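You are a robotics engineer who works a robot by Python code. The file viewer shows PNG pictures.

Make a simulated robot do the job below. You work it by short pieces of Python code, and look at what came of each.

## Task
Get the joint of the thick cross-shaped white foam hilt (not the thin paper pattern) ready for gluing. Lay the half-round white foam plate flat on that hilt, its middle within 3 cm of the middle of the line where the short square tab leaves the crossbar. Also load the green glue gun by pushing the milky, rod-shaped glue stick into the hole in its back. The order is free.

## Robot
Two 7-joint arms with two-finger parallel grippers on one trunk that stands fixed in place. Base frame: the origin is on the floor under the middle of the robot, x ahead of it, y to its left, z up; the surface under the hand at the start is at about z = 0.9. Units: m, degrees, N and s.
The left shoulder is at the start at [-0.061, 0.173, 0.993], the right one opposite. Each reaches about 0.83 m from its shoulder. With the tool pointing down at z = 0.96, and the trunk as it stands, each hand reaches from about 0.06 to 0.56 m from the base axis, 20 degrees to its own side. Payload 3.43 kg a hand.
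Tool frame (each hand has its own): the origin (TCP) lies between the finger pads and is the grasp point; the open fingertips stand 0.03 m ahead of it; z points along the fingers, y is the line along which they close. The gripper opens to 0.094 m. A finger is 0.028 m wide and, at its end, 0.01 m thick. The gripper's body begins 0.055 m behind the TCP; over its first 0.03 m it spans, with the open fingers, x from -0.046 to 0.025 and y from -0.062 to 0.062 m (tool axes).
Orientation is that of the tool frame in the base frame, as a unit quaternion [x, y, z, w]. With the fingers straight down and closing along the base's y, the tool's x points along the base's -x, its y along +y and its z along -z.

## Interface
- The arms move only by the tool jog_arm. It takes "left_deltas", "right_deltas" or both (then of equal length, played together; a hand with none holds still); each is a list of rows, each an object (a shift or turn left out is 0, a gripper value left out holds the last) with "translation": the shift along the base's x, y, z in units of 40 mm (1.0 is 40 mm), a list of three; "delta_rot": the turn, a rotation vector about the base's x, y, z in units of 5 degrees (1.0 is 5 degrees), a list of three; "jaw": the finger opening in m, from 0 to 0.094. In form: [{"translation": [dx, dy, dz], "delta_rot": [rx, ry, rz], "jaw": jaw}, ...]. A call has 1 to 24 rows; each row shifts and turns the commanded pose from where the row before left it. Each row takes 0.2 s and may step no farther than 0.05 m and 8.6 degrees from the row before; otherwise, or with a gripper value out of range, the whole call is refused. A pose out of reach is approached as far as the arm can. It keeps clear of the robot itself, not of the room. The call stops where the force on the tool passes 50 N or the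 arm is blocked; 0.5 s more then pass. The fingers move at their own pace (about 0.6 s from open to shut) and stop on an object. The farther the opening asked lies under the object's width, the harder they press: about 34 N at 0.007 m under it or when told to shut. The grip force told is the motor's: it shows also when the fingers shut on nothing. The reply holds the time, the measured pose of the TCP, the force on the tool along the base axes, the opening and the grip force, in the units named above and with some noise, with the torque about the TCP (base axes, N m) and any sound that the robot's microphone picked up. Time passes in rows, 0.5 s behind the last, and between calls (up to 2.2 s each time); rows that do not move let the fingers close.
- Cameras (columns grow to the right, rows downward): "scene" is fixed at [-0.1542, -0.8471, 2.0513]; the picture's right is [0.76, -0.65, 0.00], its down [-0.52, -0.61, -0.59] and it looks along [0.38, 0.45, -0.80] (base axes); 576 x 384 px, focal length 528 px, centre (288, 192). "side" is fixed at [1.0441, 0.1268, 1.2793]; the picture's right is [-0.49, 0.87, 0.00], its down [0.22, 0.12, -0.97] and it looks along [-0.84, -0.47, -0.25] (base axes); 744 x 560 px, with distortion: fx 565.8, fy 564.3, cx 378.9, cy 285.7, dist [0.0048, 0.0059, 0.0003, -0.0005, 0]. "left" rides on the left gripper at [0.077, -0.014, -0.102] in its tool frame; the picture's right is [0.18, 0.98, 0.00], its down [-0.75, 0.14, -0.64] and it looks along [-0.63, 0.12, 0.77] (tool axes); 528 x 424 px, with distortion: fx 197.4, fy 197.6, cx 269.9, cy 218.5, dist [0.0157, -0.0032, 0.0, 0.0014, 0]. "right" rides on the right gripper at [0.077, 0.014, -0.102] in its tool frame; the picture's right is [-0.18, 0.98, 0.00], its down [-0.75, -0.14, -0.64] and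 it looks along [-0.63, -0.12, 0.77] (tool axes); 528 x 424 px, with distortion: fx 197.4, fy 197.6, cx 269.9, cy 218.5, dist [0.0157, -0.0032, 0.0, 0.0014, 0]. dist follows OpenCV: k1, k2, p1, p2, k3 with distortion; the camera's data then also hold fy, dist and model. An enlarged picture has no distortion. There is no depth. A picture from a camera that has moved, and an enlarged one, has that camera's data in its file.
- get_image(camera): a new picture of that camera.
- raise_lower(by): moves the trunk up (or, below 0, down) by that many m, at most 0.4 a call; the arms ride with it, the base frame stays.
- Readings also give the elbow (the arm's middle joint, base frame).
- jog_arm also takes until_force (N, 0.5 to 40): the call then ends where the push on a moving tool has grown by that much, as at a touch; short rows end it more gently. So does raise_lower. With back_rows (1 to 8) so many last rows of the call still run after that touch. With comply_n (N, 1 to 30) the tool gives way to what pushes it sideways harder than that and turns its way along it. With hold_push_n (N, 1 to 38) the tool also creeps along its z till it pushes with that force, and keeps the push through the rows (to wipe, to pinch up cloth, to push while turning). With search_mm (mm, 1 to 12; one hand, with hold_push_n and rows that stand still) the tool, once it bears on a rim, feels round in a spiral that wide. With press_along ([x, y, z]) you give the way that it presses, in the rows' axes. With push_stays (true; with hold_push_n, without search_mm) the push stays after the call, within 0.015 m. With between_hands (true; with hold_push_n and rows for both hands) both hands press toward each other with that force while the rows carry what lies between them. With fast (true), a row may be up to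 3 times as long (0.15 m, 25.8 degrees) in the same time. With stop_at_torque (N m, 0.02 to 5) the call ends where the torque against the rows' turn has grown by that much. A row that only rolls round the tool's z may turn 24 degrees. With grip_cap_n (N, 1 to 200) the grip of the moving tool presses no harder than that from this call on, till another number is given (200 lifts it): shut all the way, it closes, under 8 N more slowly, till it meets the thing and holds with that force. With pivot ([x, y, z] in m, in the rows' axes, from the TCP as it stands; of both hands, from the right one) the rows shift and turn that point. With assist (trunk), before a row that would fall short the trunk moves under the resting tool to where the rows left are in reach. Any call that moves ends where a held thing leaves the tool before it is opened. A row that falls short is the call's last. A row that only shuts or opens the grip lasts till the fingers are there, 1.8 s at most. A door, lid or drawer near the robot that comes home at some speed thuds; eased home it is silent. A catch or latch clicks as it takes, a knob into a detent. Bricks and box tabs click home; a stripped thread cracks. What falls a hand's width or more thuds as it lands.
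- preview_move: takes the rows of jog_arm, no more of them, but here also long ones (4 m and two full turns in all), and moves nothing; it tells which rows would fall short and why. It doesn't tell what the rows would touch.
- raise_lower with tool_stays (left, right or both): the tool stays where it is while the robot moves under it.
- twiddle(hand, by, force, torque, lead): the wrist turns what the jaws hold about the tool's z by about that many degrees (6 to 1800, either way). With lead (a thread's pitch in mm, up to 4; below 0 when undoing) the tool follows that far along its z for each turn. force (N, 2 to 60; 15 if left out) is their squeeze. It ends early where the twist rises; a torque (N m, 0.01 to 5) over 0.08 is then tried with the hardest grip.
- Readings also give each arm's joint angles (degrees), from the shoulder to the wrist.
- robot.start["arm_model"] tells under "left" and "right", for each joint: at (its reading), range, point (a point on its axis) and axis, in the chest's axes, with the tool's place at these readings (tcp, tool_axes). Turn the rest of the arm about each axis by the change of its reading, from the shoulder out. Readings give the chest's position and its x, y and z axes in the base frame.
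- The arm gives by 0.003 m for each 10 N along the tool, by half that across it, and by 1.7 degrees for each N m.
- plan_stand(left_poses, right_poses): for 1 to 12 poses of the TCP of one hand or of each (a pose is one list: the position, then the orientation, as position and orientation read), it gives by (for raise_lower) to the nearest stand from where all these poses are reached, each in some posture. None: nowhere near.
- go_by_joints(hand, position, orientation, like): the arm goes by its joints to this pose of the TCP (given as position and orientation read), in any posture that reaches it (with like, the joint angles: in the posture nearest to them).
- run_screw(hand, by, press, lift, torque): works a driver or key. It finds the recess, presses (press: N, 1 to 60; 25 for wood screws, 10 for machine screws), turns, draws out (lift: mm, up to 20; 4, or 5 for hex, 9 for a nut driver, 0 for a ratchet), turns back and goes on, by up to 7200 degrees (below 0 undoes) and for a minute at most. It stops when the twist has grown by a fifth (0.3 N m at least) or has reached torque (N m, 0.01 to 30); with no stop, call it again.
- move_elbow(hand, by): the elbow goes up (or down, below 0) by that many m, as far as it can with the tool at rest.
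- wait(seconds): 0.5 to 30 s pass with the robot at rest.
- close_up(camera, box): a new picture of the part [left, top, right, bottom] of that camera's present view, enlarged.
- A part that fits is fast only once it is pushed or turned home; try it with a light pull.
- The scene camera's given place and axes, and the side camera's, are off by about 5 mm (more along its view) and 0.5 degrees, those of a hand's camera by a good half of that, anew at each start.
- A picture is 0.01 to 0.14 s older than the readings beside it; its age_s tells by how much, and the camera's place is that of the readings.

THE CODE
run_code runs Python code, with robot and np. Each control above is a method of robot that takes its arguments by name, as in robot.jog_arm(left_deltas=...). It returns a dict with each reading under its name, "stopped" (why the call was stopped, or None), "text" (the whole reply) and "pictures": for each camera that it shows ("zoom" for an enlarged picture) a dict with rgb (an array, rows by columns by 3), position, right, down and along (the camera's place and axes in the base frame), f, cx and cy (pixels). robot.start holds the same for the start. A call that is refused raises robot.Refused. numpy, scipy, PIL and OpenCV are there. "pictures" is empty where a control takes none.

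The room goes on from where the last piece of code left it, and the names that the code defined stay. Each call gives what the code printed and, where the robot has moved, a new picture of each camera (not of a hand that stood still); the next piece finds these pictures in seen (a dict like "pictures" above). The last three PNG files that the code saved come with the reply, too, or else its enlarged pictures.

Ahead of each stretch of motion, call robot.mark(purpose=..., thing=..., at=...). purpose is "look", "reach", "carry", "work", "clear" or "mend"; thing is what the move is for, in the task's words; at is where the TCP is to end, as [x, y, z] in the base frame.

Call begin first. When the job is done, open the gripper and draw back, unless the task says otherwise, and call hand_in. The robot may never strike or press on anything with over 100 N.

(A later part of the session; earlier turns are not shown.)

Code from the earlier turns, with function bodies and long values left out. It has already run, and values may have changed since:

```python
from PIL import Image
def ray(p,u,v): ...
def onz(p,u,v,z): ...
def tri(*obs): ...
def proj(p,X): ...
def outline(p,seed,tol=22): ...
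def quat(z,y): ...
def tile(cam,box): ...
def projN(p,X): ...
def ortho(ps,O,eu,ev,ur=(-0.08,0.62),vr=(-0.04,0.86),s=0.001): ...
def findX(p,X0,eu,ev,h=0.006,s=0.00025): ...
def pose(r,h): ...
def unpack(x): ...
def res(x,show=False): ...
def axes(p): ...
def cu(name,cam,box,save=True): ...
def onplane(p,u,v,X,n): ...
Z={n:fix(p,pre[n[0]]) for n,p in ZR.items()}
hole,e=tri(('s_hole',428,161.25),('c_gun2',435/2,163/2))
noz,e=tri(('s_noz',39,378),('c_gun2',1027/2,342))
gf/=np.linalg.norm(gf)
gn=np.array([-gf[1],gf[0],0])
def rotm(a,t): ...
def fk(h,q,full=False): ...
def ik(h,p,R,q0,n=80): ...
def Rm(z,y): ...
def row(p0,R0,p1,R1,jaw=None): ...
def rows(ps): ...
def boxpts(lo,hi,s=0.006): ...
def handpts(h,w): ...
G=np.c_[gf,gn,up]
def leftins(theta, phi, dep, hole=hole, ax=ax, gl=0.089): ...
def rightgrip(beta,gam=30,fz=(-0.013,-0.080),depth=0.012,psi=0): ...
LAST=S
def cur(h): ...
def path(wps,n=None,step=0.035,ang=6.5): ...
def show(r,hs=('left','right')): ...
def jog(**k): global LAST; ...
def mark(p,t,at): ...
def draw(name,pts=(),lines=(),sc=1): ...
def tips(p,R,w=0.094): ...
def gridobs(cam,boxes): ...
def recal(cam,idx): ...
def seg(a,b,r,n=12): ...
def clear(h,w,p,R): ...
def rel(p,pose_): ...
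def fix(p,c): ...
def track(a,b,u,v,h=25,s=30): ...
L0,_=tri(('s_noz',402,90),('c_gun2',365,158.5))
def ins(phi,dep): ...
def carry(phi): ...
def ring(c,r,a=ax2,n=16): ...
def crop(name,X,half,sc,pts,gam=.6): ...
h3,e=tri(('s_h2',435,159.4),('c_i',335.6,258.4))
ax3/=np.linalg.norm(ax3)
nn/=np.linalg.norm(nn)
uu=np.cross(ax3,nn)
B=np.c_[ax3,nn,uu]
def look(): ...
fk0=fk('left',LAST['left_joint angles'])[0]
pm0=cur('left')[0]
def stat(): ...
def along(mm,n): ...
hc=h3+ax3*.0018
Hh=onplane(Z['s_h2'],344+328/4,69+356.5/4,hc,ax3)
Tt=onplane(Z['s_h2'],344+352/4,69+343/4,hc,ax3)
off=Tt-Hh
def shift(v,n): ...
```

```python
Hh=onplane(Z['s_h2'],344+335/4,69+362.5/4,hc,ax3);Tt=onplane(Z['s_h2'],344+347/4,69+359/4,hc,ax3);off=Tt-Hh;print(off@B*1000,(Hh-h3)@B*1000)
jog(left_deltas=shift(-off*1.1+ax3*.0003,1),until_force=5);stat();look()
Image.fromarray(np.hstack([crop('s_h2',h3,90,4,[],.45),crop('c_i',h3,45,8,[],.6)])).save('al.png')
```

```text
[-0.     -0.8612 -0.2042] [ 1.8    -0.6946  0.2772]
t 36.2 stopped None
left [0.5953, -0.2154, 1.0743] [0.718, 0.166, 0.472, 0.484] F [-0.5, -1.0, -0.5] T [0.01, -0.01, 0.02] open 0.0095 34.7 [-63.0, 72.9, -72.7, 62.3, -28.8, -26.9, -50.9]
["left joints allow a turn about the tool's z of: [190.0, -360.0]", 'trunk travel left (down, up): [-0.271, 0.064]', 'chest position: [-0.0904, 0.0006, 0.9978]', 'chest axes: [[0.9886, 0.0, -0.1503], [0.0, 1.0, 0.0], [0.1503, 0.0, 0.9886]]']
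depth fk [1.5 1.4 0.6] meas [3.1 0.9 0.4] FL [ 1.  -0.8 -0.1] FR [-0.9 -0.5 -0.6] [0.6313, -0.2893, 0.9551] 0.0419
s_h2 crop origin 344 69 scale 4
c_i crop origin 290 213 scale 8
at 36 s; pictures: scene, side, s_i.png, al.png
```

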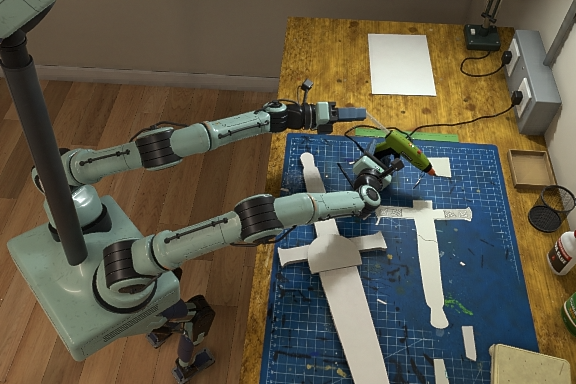

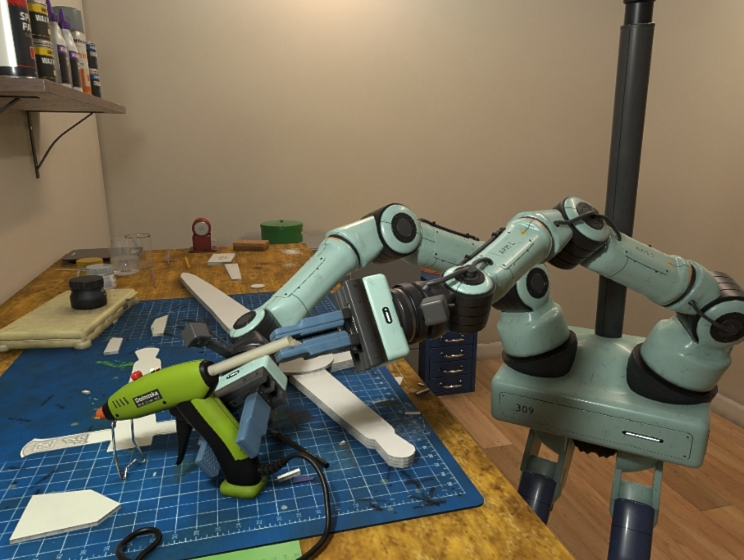

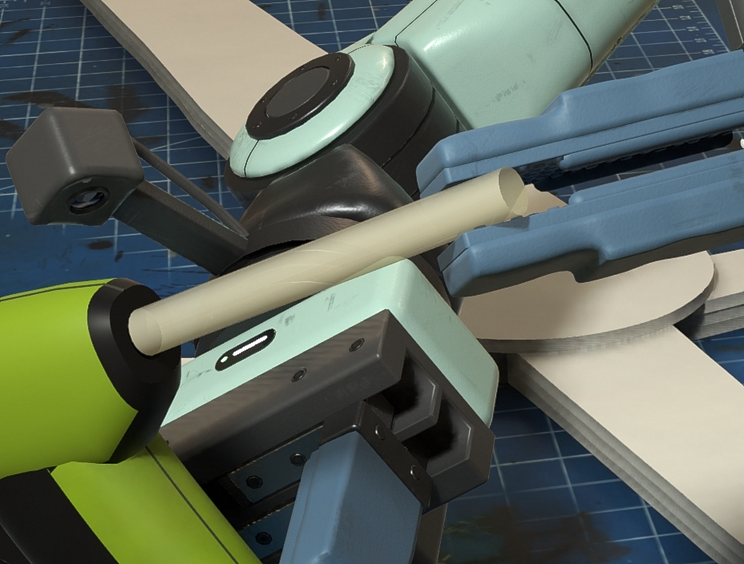

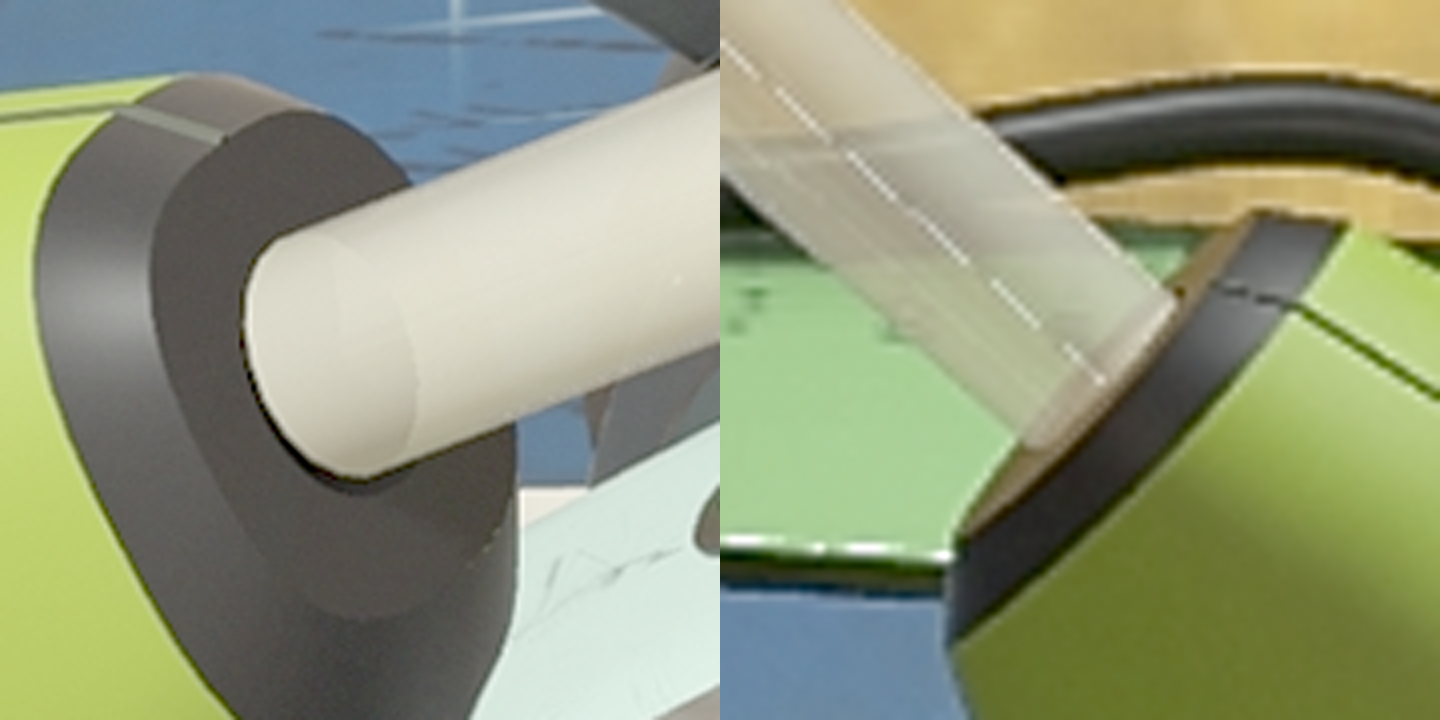

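```python
jog(left_deltas=shift(ax3*.003-uu*.0002,3)+along(27,9),until_force=5);stat();look();draw('c_i',[],[],2)
```

```text
t 39.0 stopped None
left [0.6035, -0.2402, 1.0614] [0.717, 0.167, 0.472, 0.486] F [-0.3, 1.0, 0.3] T [-0.01, 0.03, 0.0] open 0.0095 34.2 [-60.0, 76.2, -71.1, 54.1, -28.2, -22.2, -49.9]
["left joints allow a turn about the tool's z of: [190.0, -360.0]", 'trunk travel left (down, up): [-0.271, 0.064]', 'chest position: [-0.0904, 0.0005, 0.9978]', 'chest axes: [[0.9886, 0.0, -0.1503], [0.0, 1.0, 0.0001], [0.1503, -0.0001, 0.9886]]']
depth fk [30.7  1.7  0.4] meas [32.2  1.8 -0.2] FL [-1.1 -0.  -0.2] FR [0.6 0.6 1.4] [0.6313, -0.2893, 0.955] 0.0419
at 39 s; pictures: scene, left, side, s_i.png, c_i.png
```

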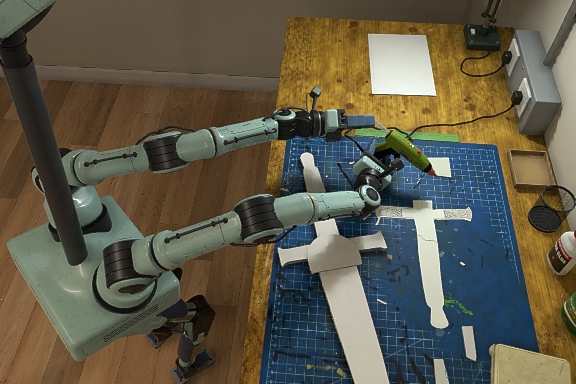

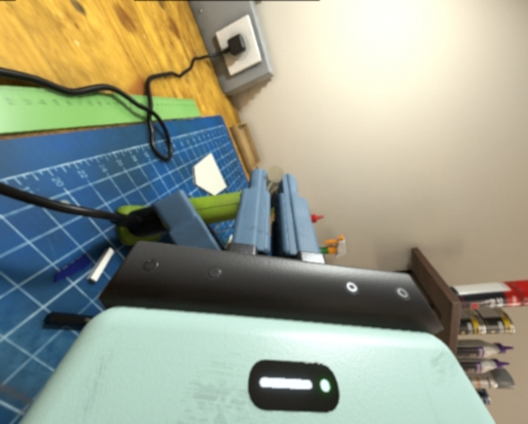

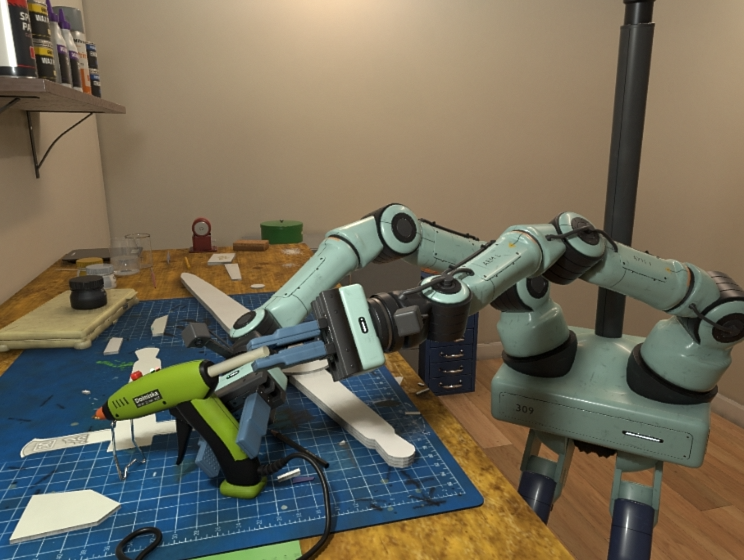

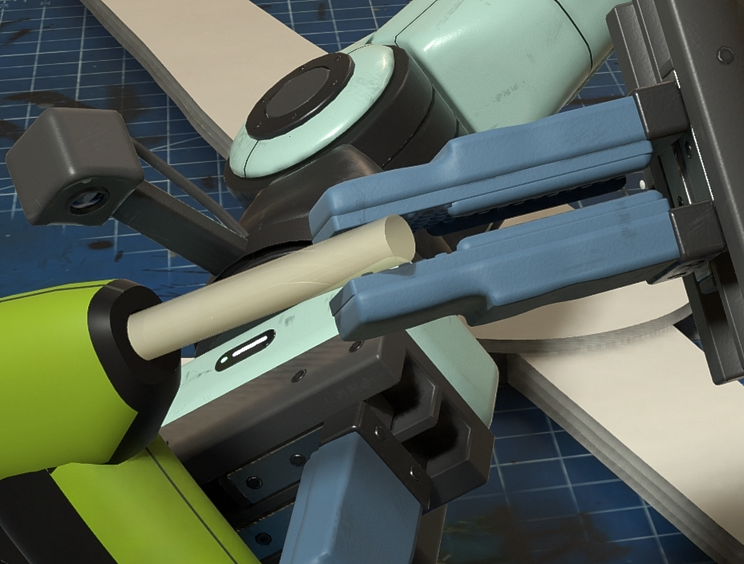

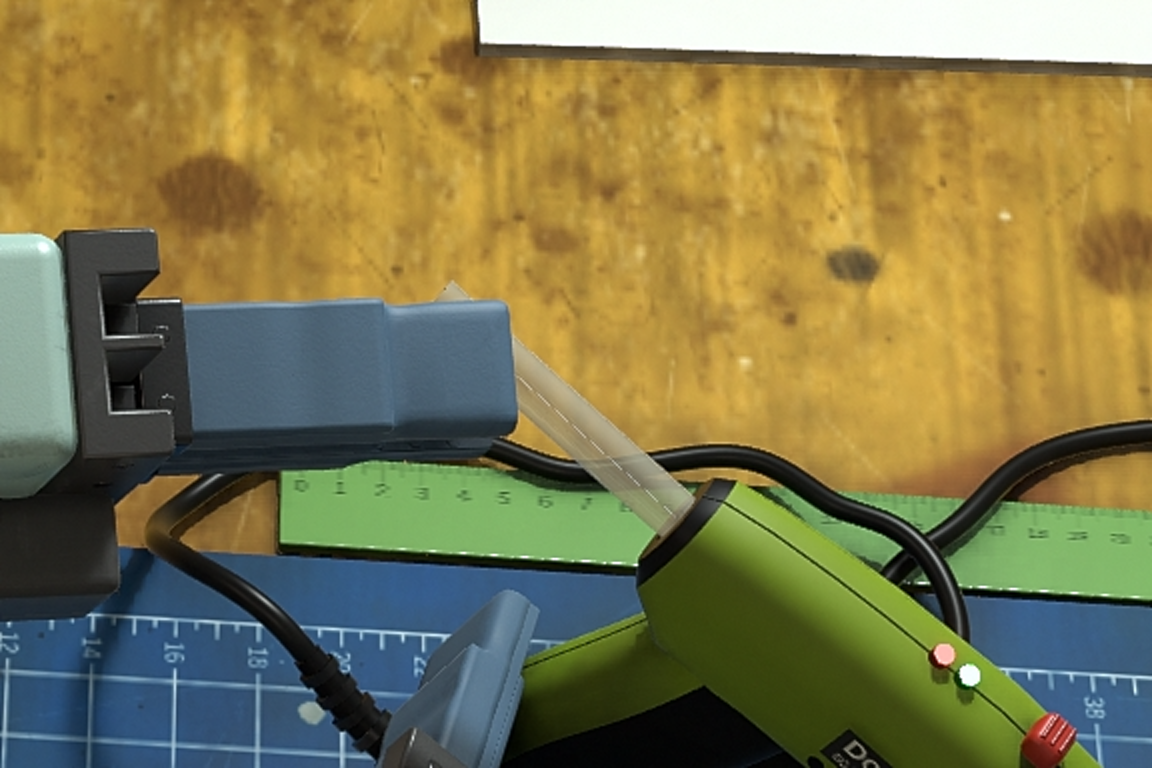

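```python
jog(left_deltas=shift(ax3*.036-nn*.0005,12),until_force=7);stat();look();draw('c_i',[],[],2)
```

```text
t 41.2 stopped stopped in row 9 (left hand): the force on the tool changed by as much as was asked; the commanded pose now lies on the row's line, as far along as the tool got
left [0.6081, -0.255, 1.0537] [0.717, 0.166, 0.472, 0.485] F [0.8, -0.5, 2.1] T [-0.02, -0.02, 0.02] open 0.0095 34.0 [-57.6, 78.1, -69.7, 47.9, -29.0, -18.6, -48.8]
["left joints allow a turn about the tool's z of: [190.0, -360.0]", 'trunk travel left (down, up): [-0.271, 0.064]', 'chest position: [-0.0903, 0.0005, 0.9978]', 'chest axes: [[0.9886, 0.0, -0.1504], [0.0, 1.0, 0.0001], [0.1504, -0.0001, 0.9886]]', "stopped in row 9 (left hand): the force on the tool changed by as much as was asked; the commanded pose now lies on the row's line, as far along as the tool got"]
depth fk [47.7  2.3  1. ] meas [49.5  2.1 -0.5] FL [-0.3  0.6  2.2] FR [-0.2  0.2 -0.4] [0.6322, -0.2906, 0.9564] 0.0419
at 41 s; pictures: scene, left, side, s_i.png, c_i.png
```

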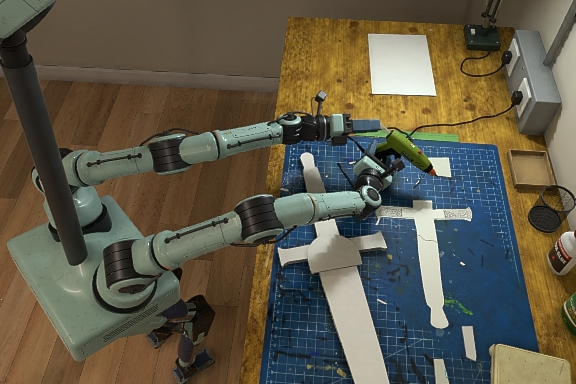

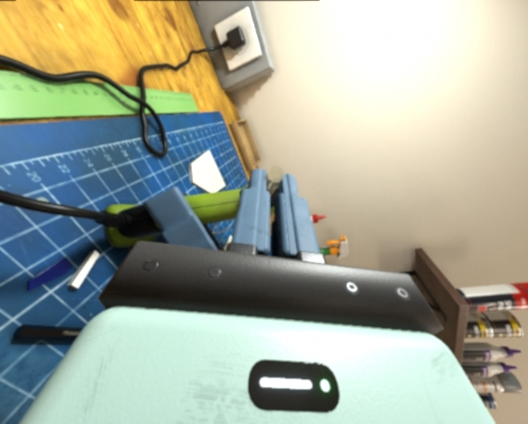

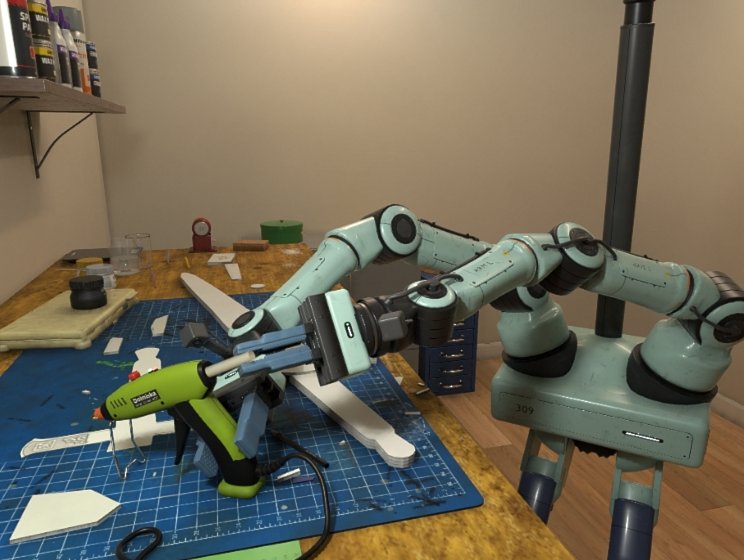

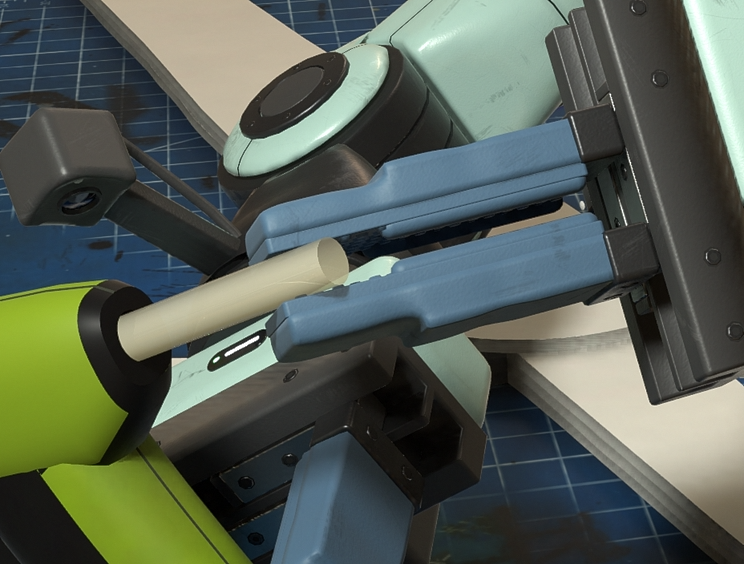

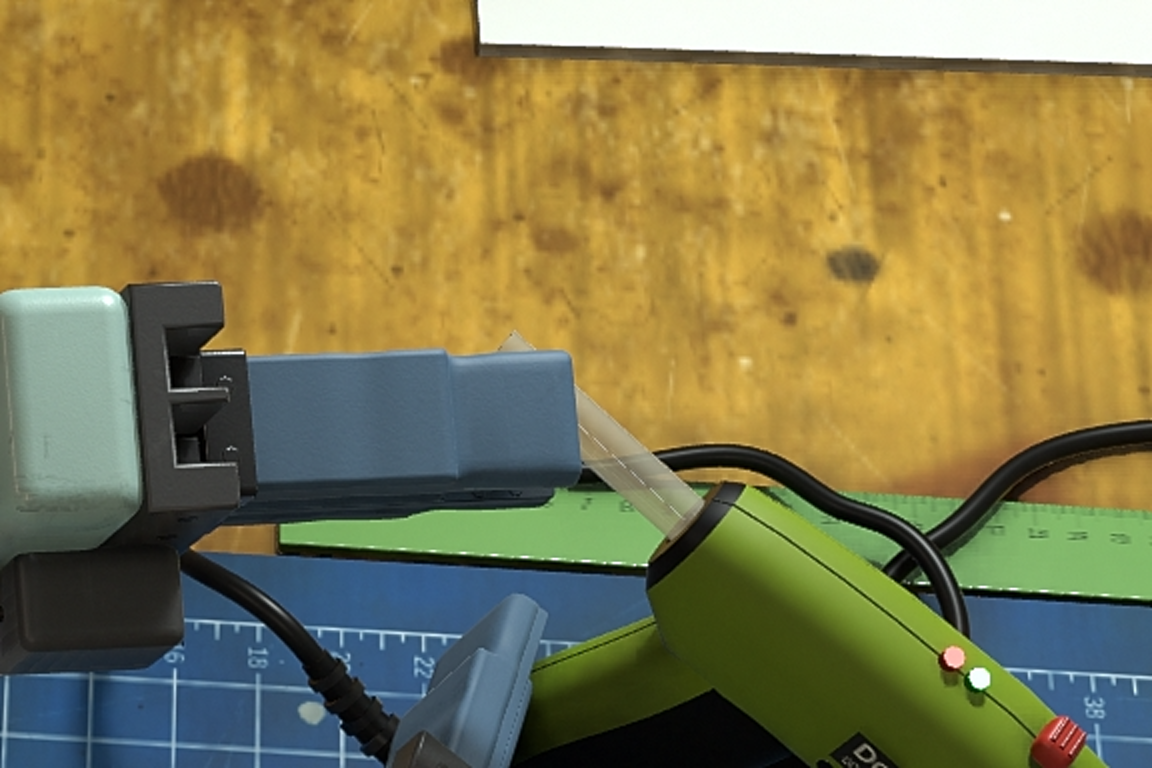

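```python
def gunpose():
    cu('s_n','side',[85,355,209,448],False);cu('c_h','scene',[352,120,448,184],False)
    n_,e=tri(track('s_noz','s_n',39,378,18,45),track('c_gun2','c_h',1027/2,342,8))
    l_,e2_=tri(track('s_noz','s_n',402,90,16,45),track('c_gun2','c_h',365,158.5,9))
    print('noz moved',((n_-noz)@B*1000).round(1),e,'led moved',((l_-L0)@B*1000).round(1),e2_);return l_-L0
dl=gunpose()
tl,e=tri(('s_i',333,262),('c_i',(514-15)/2,(331+17.5)/2));print('tail rel hole',(tl-hole-dl)@B*1000,e)
cu('r_d0','right',[0,0,176,141],False);draw('r_d0',[],[],2);cu('l_i','left',[210,135,330,231]);cu('s_g','side',[80,330,340,530]);
```

```text
noz moved [1.4 0.5 0.3] [0.0004 0.0004] led moved [1.7 0.9 0.6] [0.0001 0.0001]
tail rel hole [-55.5747   2.3508   0.1094] [0.0002 0.0002]
at 41 s; pictures: r_d0.png, l_i.png, s_g.png
```

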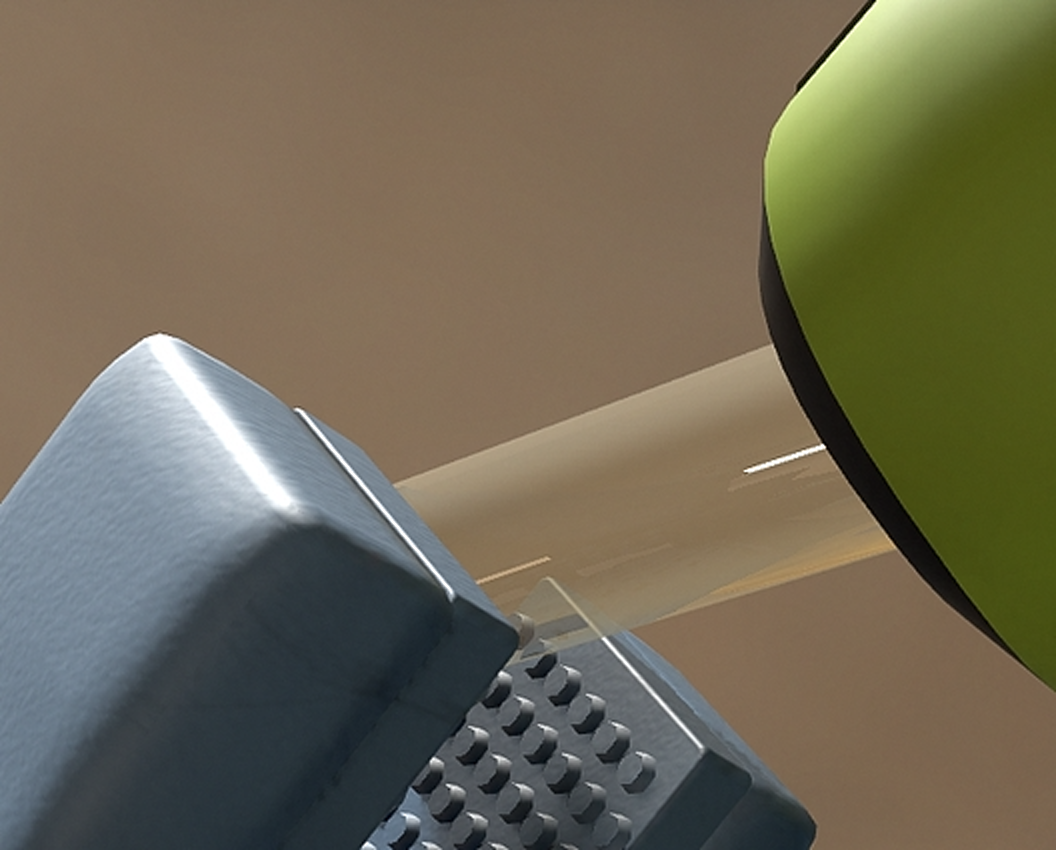

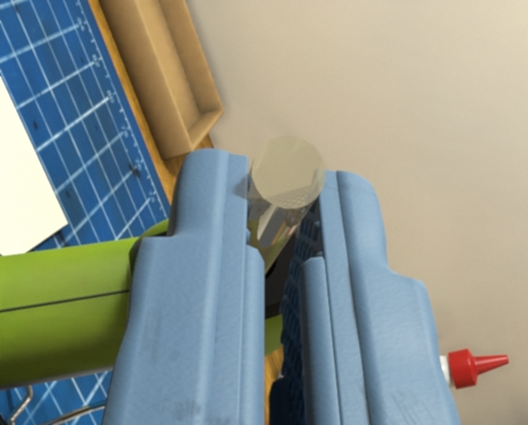

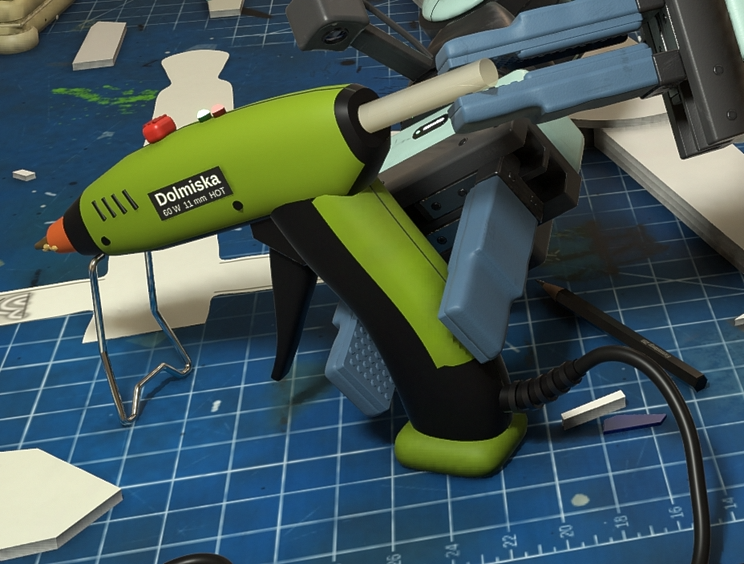

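```python
jog(left_deltas=shift(-nn*.0015-uu*.0003+ax3*.0005,1)+along(10,6)+[{},{},{}],until_force=20);stat();print(LAST['text'][-600:])
look();dl=gunpose()
cu('r_d1','right',[0,0,176,141],False);draw('r_d1',[],[],2);cu('s_g','side',[80,330,340,530]);
```

```text
t 43.4 stopped None
left [0.6092, -0.26, 1.0545] [0.713, 0.168, 0.476, 0.487] F [-5.2, 10.7, 9.2] T [-0.11, -0.14, 0.05] open 0.0095 34.5 [-56.8, 79.1, -69.7, 45.2, -28.2, -16.9, -48.7]
["left joints allow a turn about the tool's z of: [190.0, -360.0]", 'trunk travel left (down, up): [-0.271, 0.064]', 'chest position: [-0.0907, 0.0009, 0.9978]', 'chest axes: [[0.9887, 0.0, -0.15], [0.0, 1.0, -0.0003], [0.15, 0.0003, 0.9887]]']
depth fk [53.8  1.8  3.4] meas [53.8  1.7  2.3] FL [-14.5  -2.    3.3] FR [11.4  4.9  5. ] [0.6327, -0.2959, 0.9563] 0.0419
598, -0.0383, 1.0904]
right_position: [0.6327, -0.2959, 0.9563]
right_orientation: [0.783, 0.004, 0.529, -0.327]
right_force: [8.2, -10.6, -0.3]
right_mean force: [7.89, -9.32, 0.09]
right_wrist_torque: [0.26, 0.05, 0.27]
right_opening: 0.0419
right_finger_force: 33.6
right_joint angles: [23.2, 45.1, 7.2, 60.1, 77.5, 43.1, 94.0]
right_elbow: [0.1936, -0.3318, 1.115]
left joints allow a turn about the tool's z of: [190.0, -360.0]
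trunk travel left (down, up): [-0.271, 0.064]
chest position: [-0.0907, 0.0009, 0.9978]
chest axes: [[0.9887, 0.0, -0.15], [0.0, 1.0, -0.0003], [0.15, 0.0003, 0.9887]]
noz moved [-1.3  1.9 -1.1] [0.0051 0.0051] led moved [6.6 0.7 2.2] [0.0001 0.0001]
at 43 s; pictures: scene, right, left, side, s_i.png, r_d1.png, s_g.png
```

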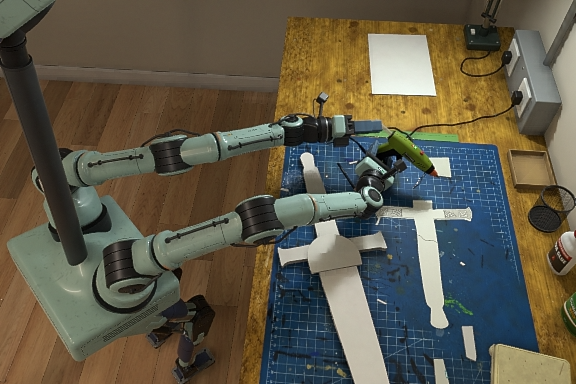

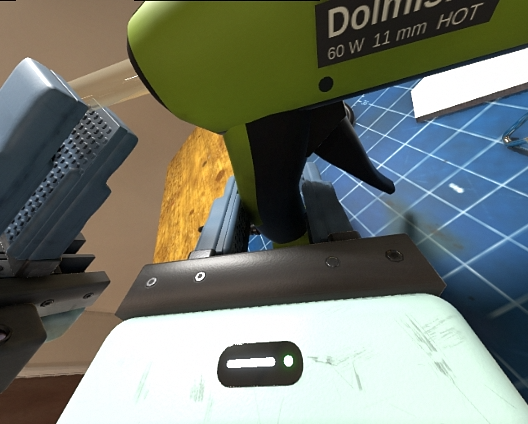

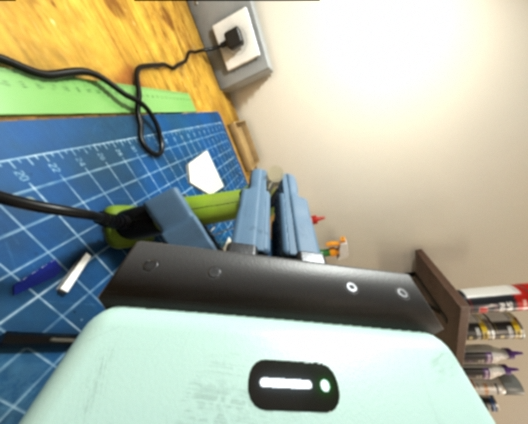

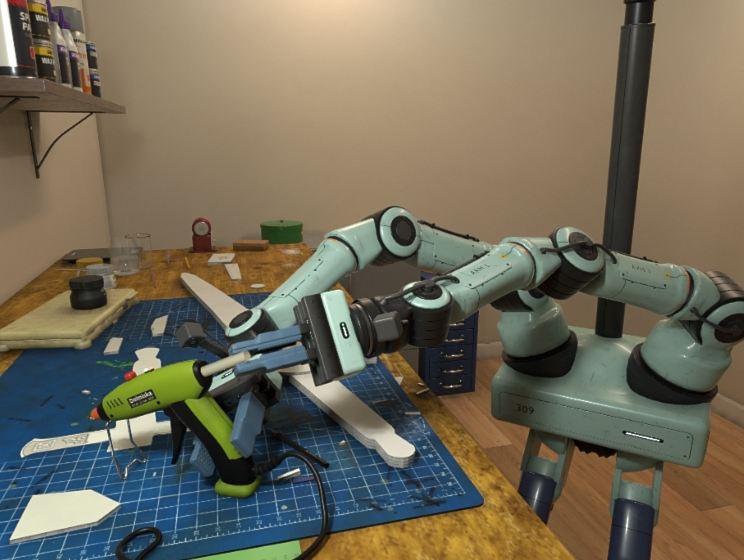

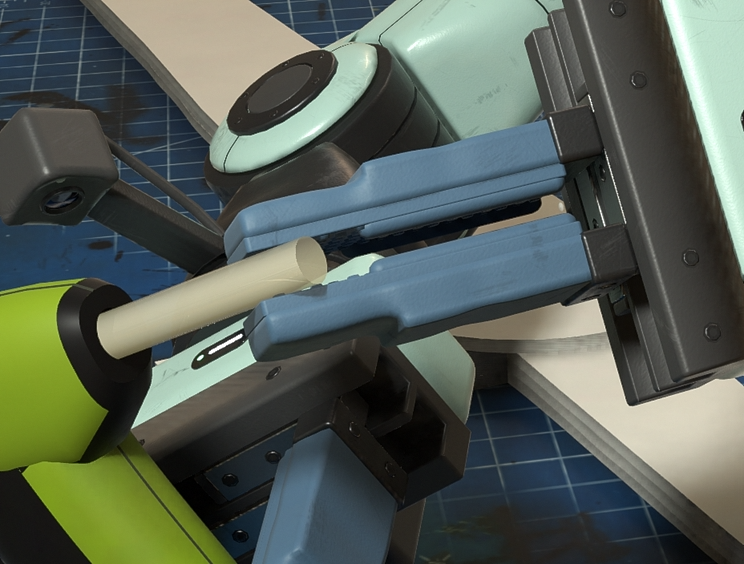

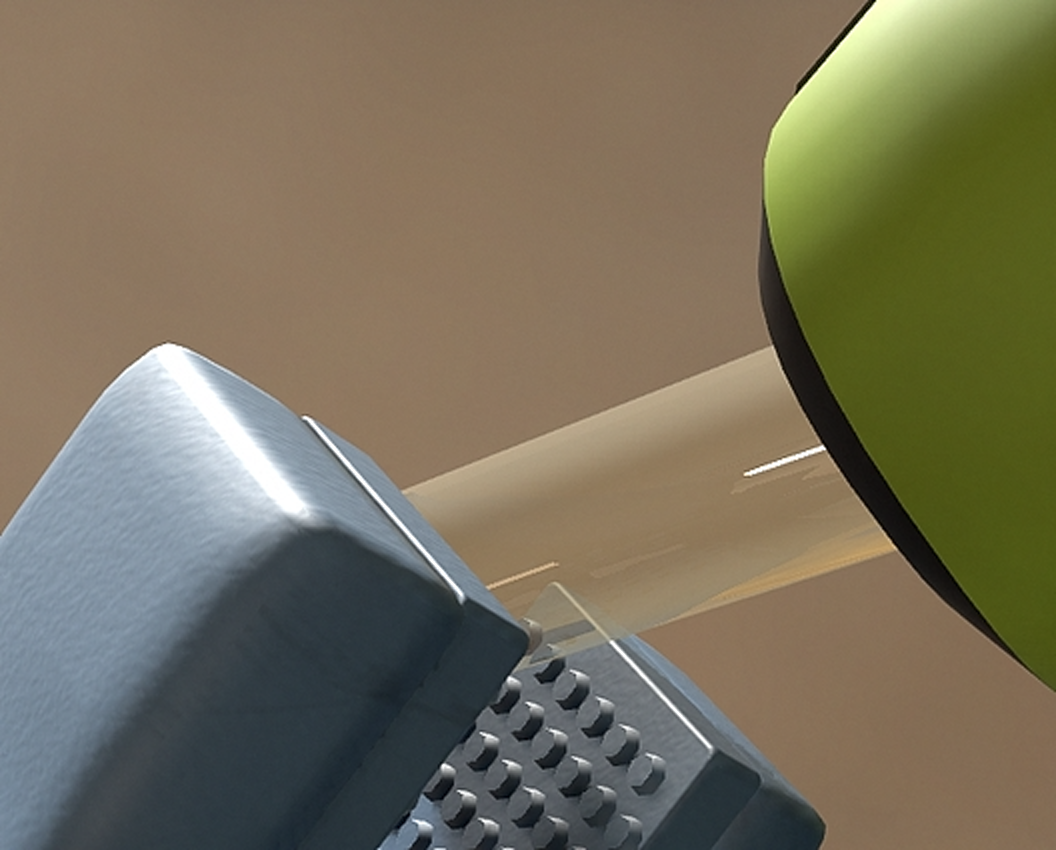

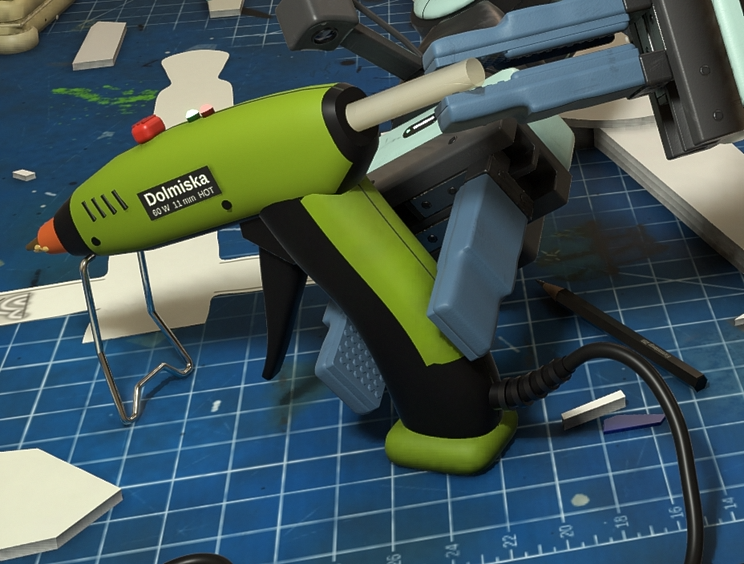

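```python
jog(left_deltas=along(-13,5)+[{},{},{}]);stat();print(np.array(LAST['left_mean force'])@B,np.array(LAST['right_mean force'])@B)
look();dl=gunpose()
cu('r_d2','right',[0,0,176,141],False);draw('r_d2',[],[],2);cu('s_g','side',[80,330,340,530]);
```

```text
t 45.1 stopped None
left [0.6061, -0.2533, 1.0548] [0.716, 0.165, 0.473, 0.487] F [3.4, -2.7, 0.8] T [-0.09, -0.11, 0.07] open 0.0095 33.8 [-58.3, 78.1, -70.3, 49.3, -27.5, -19.3, -49.6]
["left joints allow a turn about the tool's z of: [190.0, -360.0]", 'trunk travel left (down, up): [-0.271, 0.064]', 'chest position: [-0.0904, 0.0005, 0.9978]', 'chest axes: [[0.9886, 0.0, -0.1503], [0.0, 1.0, 0.0001], [0.1503, -0.0001, 0.9886]]']
depth fk [46.1  1.  -0.1] meas [47.   0.6 -0.5] FL [2.9 2.5 2.2] FR [-2.8 -2.8 -1.1] [0.6308, -0.2893, 0.9549] 0.0419
[2.6762 3.2089 2.5923] [-2.865  -3.4964 -1.5542]
noz moved [ 0.  -0.3  0.3] [0.0004 0.0004] led moved [ 0.  -0.8  0.3] [0.0001 0.0001]
at 45 s; pictures: scene, right, left, side, s_i.png, r_d2.png, s_g.png
```

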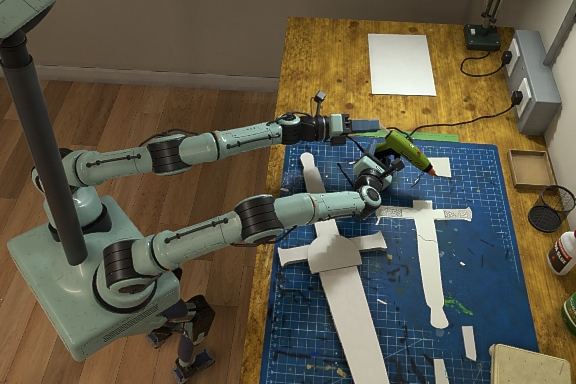

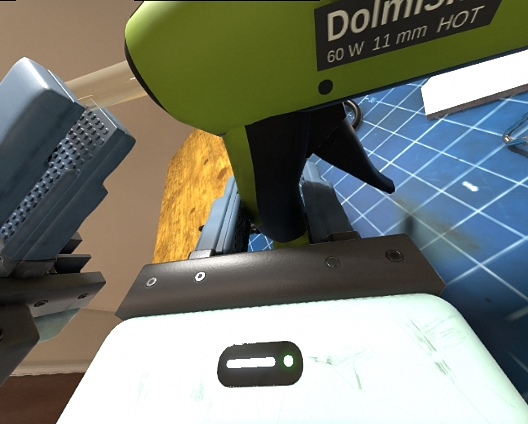

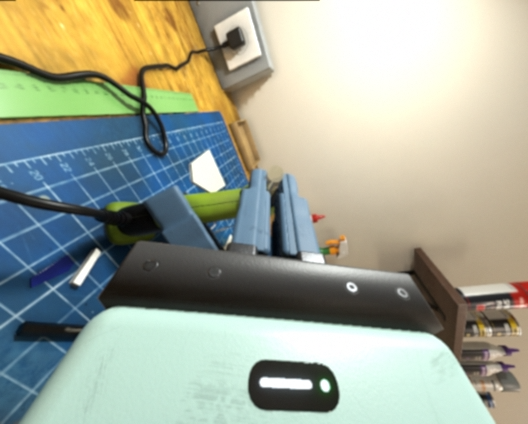

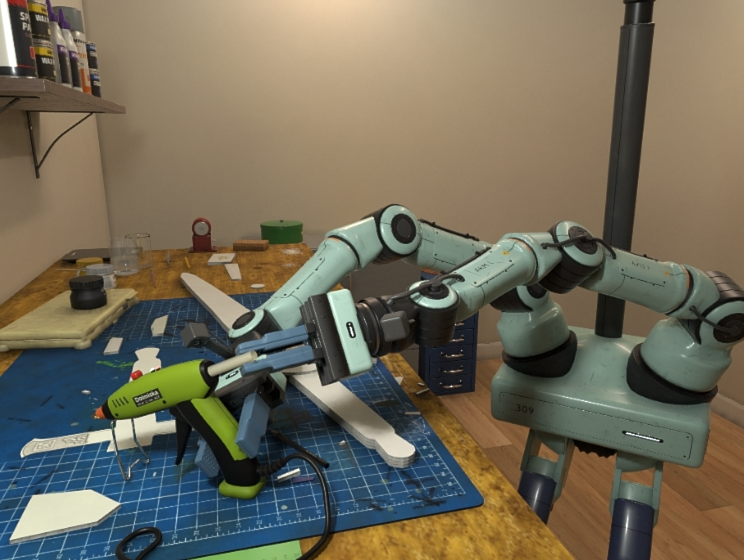

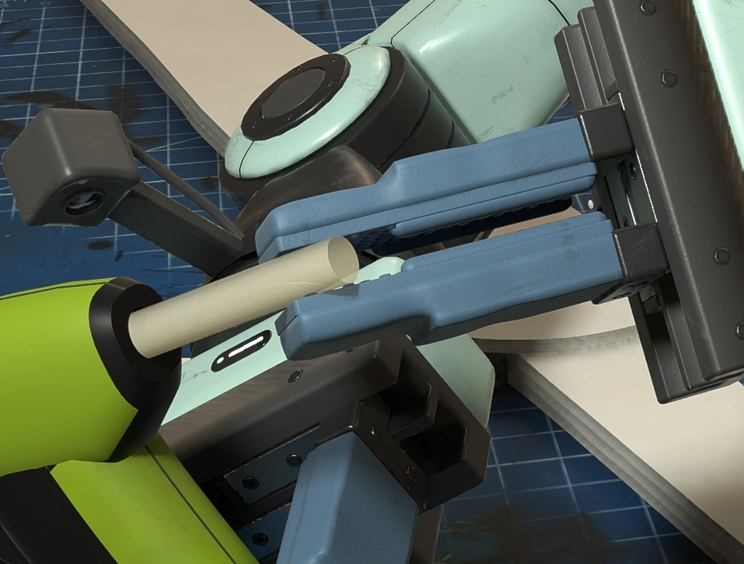

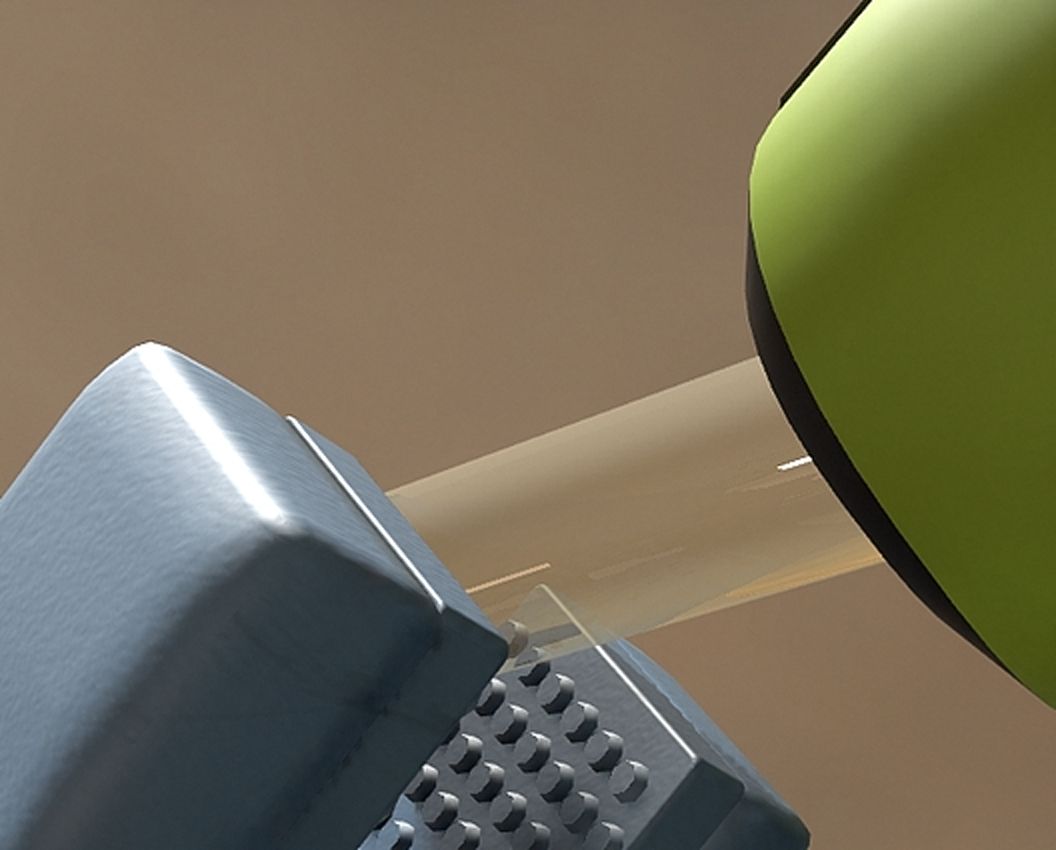

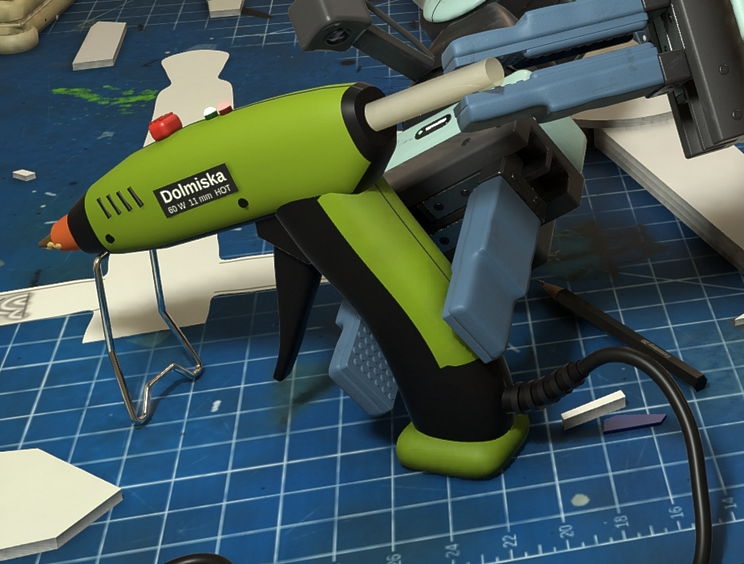

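```python
for nm,pn,pf in (('s_gun',(124,420),(183,372)),('s_g',(139,423),(198,375))):
    a=onz(Z[nm],*pn,.9040);b=onz(Z[nm],*pf,.9040);print(nm,((a-hole)@G*1000).round(1),((b-hole)@G*1000).round(1))
print(((onplane(Z['s_g'],99,260,hole+gn*.014,gn)-hole)@G*1000).round(1))
cu('s_st','side',[85,400,209,493]);cu('c_h','scene',[352,130,448,194],False);draw('c_h',[],[],2)
Image.fromarray(np.hstack([Z['s_gun']['rgb'][180:500,20:560],Z['s_g']['rgb'][180:500,20:560]])).save('cmp.png')
tl,e=tri(('s_i',344,261),('c_i',*proj(Z['c_i'],hole+dl-ax3*.0555)));print('tail rel hole',(tl-hole-dl)@B*1000,e)
```

```text
s_gun [ 111.6   17.7 -134.8] [ 110.1  -18.4 -134.8]
s_g [ 104.4   18.1 -134.8] [ 102.6  -17.9 -134.8]
[117.   14.  -66.6]
tail rel hole [-55.0737   1.0497  -0.9826] [0.0003 0.0003]
at 45 s; pictures: s_st.png, c_h.png, cmp.png
```

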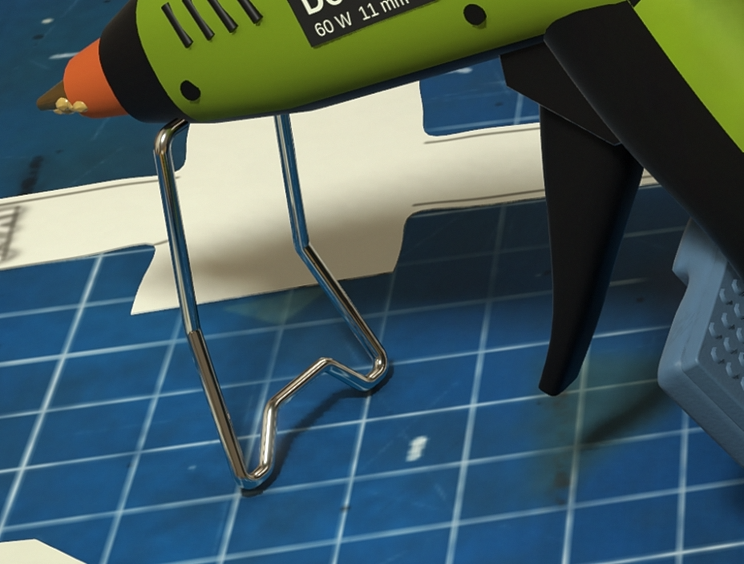

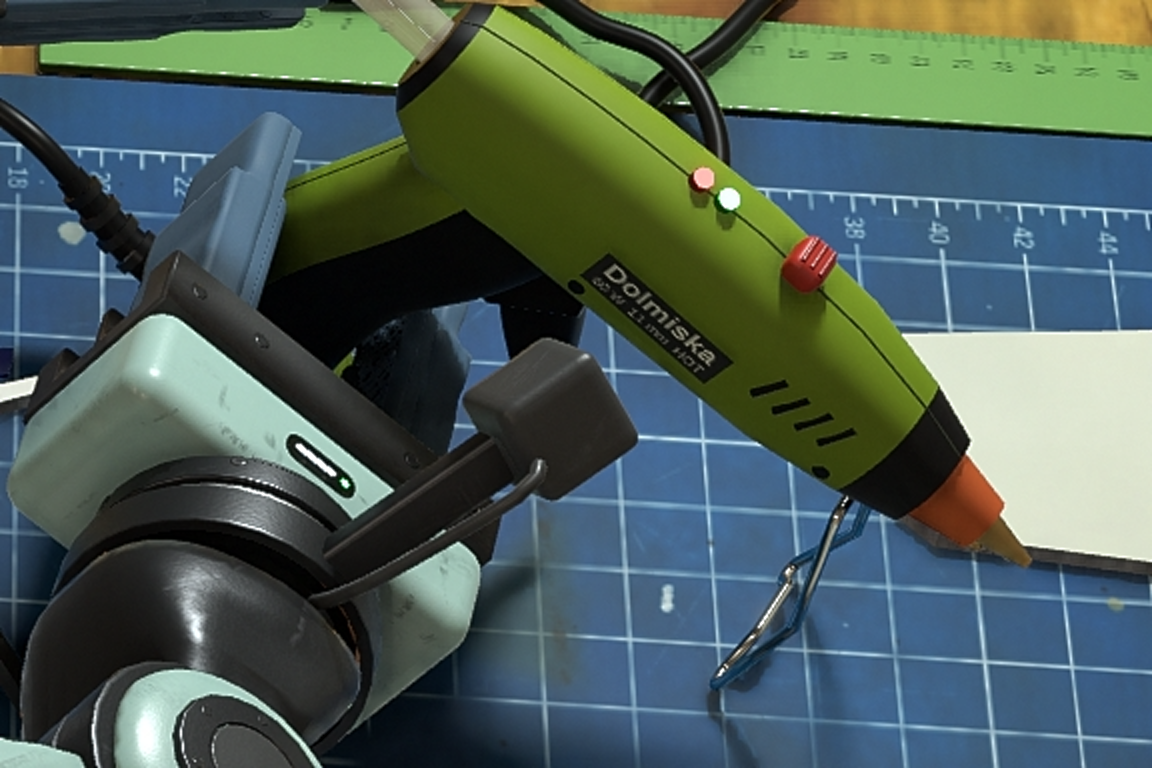

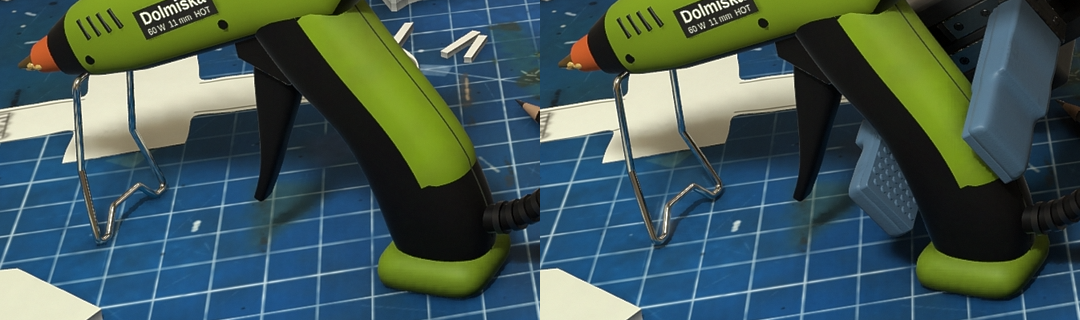

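```python
dRr=-gf*.017;dLl=ax3*.007-gf*.0065+uu*.0012
mark('mend','green glue gun',cur('right')[0]+dRr)
jog(left_deltas=shift(ax3*.005+uu*.0012,2)+shift(ax3*.002-gf*.0065,4)+[{},{}],right_deltas=shift(-gf*.006,2)+shift(-gf*.011,4)+[{},{}]);stat()
print(np.array(LAST['left_mean force'])@B,np.array(LAST['right_mean force'])@B)
look();dl=gunpose()
cu('r_d3','right',[0,0,176,141],False);draw('r_d3',[],[],2);cu('s_g','side',[80,330,340,530]);
```

```text
t 46.8 stopped None
left [0.6045, -0.2458, 1.0554] [0.715, 0.17, 0.476, 0.483] F [-7.3, 13.8, 5.8] T [-0.05, -0.07, 0.18] open 0.0095 33.6 [-59.4, 77.7, -71.3, 51.8, -26.3, -20.3, -50.5]
right [0.6289, -0.2807, 0.957] [0.784, -0.001, 0.528, -0.326] F [9.1, -13.9, -0.2] T [0.33, 0.26, 0.02] open 0.0418 32.8 [22.9, 43.1, 8.6, 64.9, 80.1, 40.3, 90.6]
["left joints allow a turn about the tool's z of: [190.0, -360.0]", "right joints allow a turn about the tool's z of: [80.0, -340.0]", 'trunk travel left (down, up): [-0.271, 0.064]', 'chest position: [-0.0906, 0.0007, 0.9978]', 'chest axes: [[0.9887, 0.0, -0.15], [0.0, 1.0, -0.0001], [0.15, 0.0001, 0.9887]]']
depth fk [39.5  1.5 -1.4] meas [39.9  1.2 -3.2] FL [-16.3  -3.1  -1.2] FR [14.5  4.8  6.6] [0.6289, -0.2807, 0.957] 0.0418
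[-14.8403  -2.905   -1.3079] [13.629   4.8243  6.2184]
noz moved [-8.4 -4.1 -5.4] [0.0014 0.0014] led moved [-7.2 -1.2 -3.3] [0.0001 0.0001]
at 47 s; pictures: scene, right, left, side, s_i.png, r_d3.png, s_g.png
```

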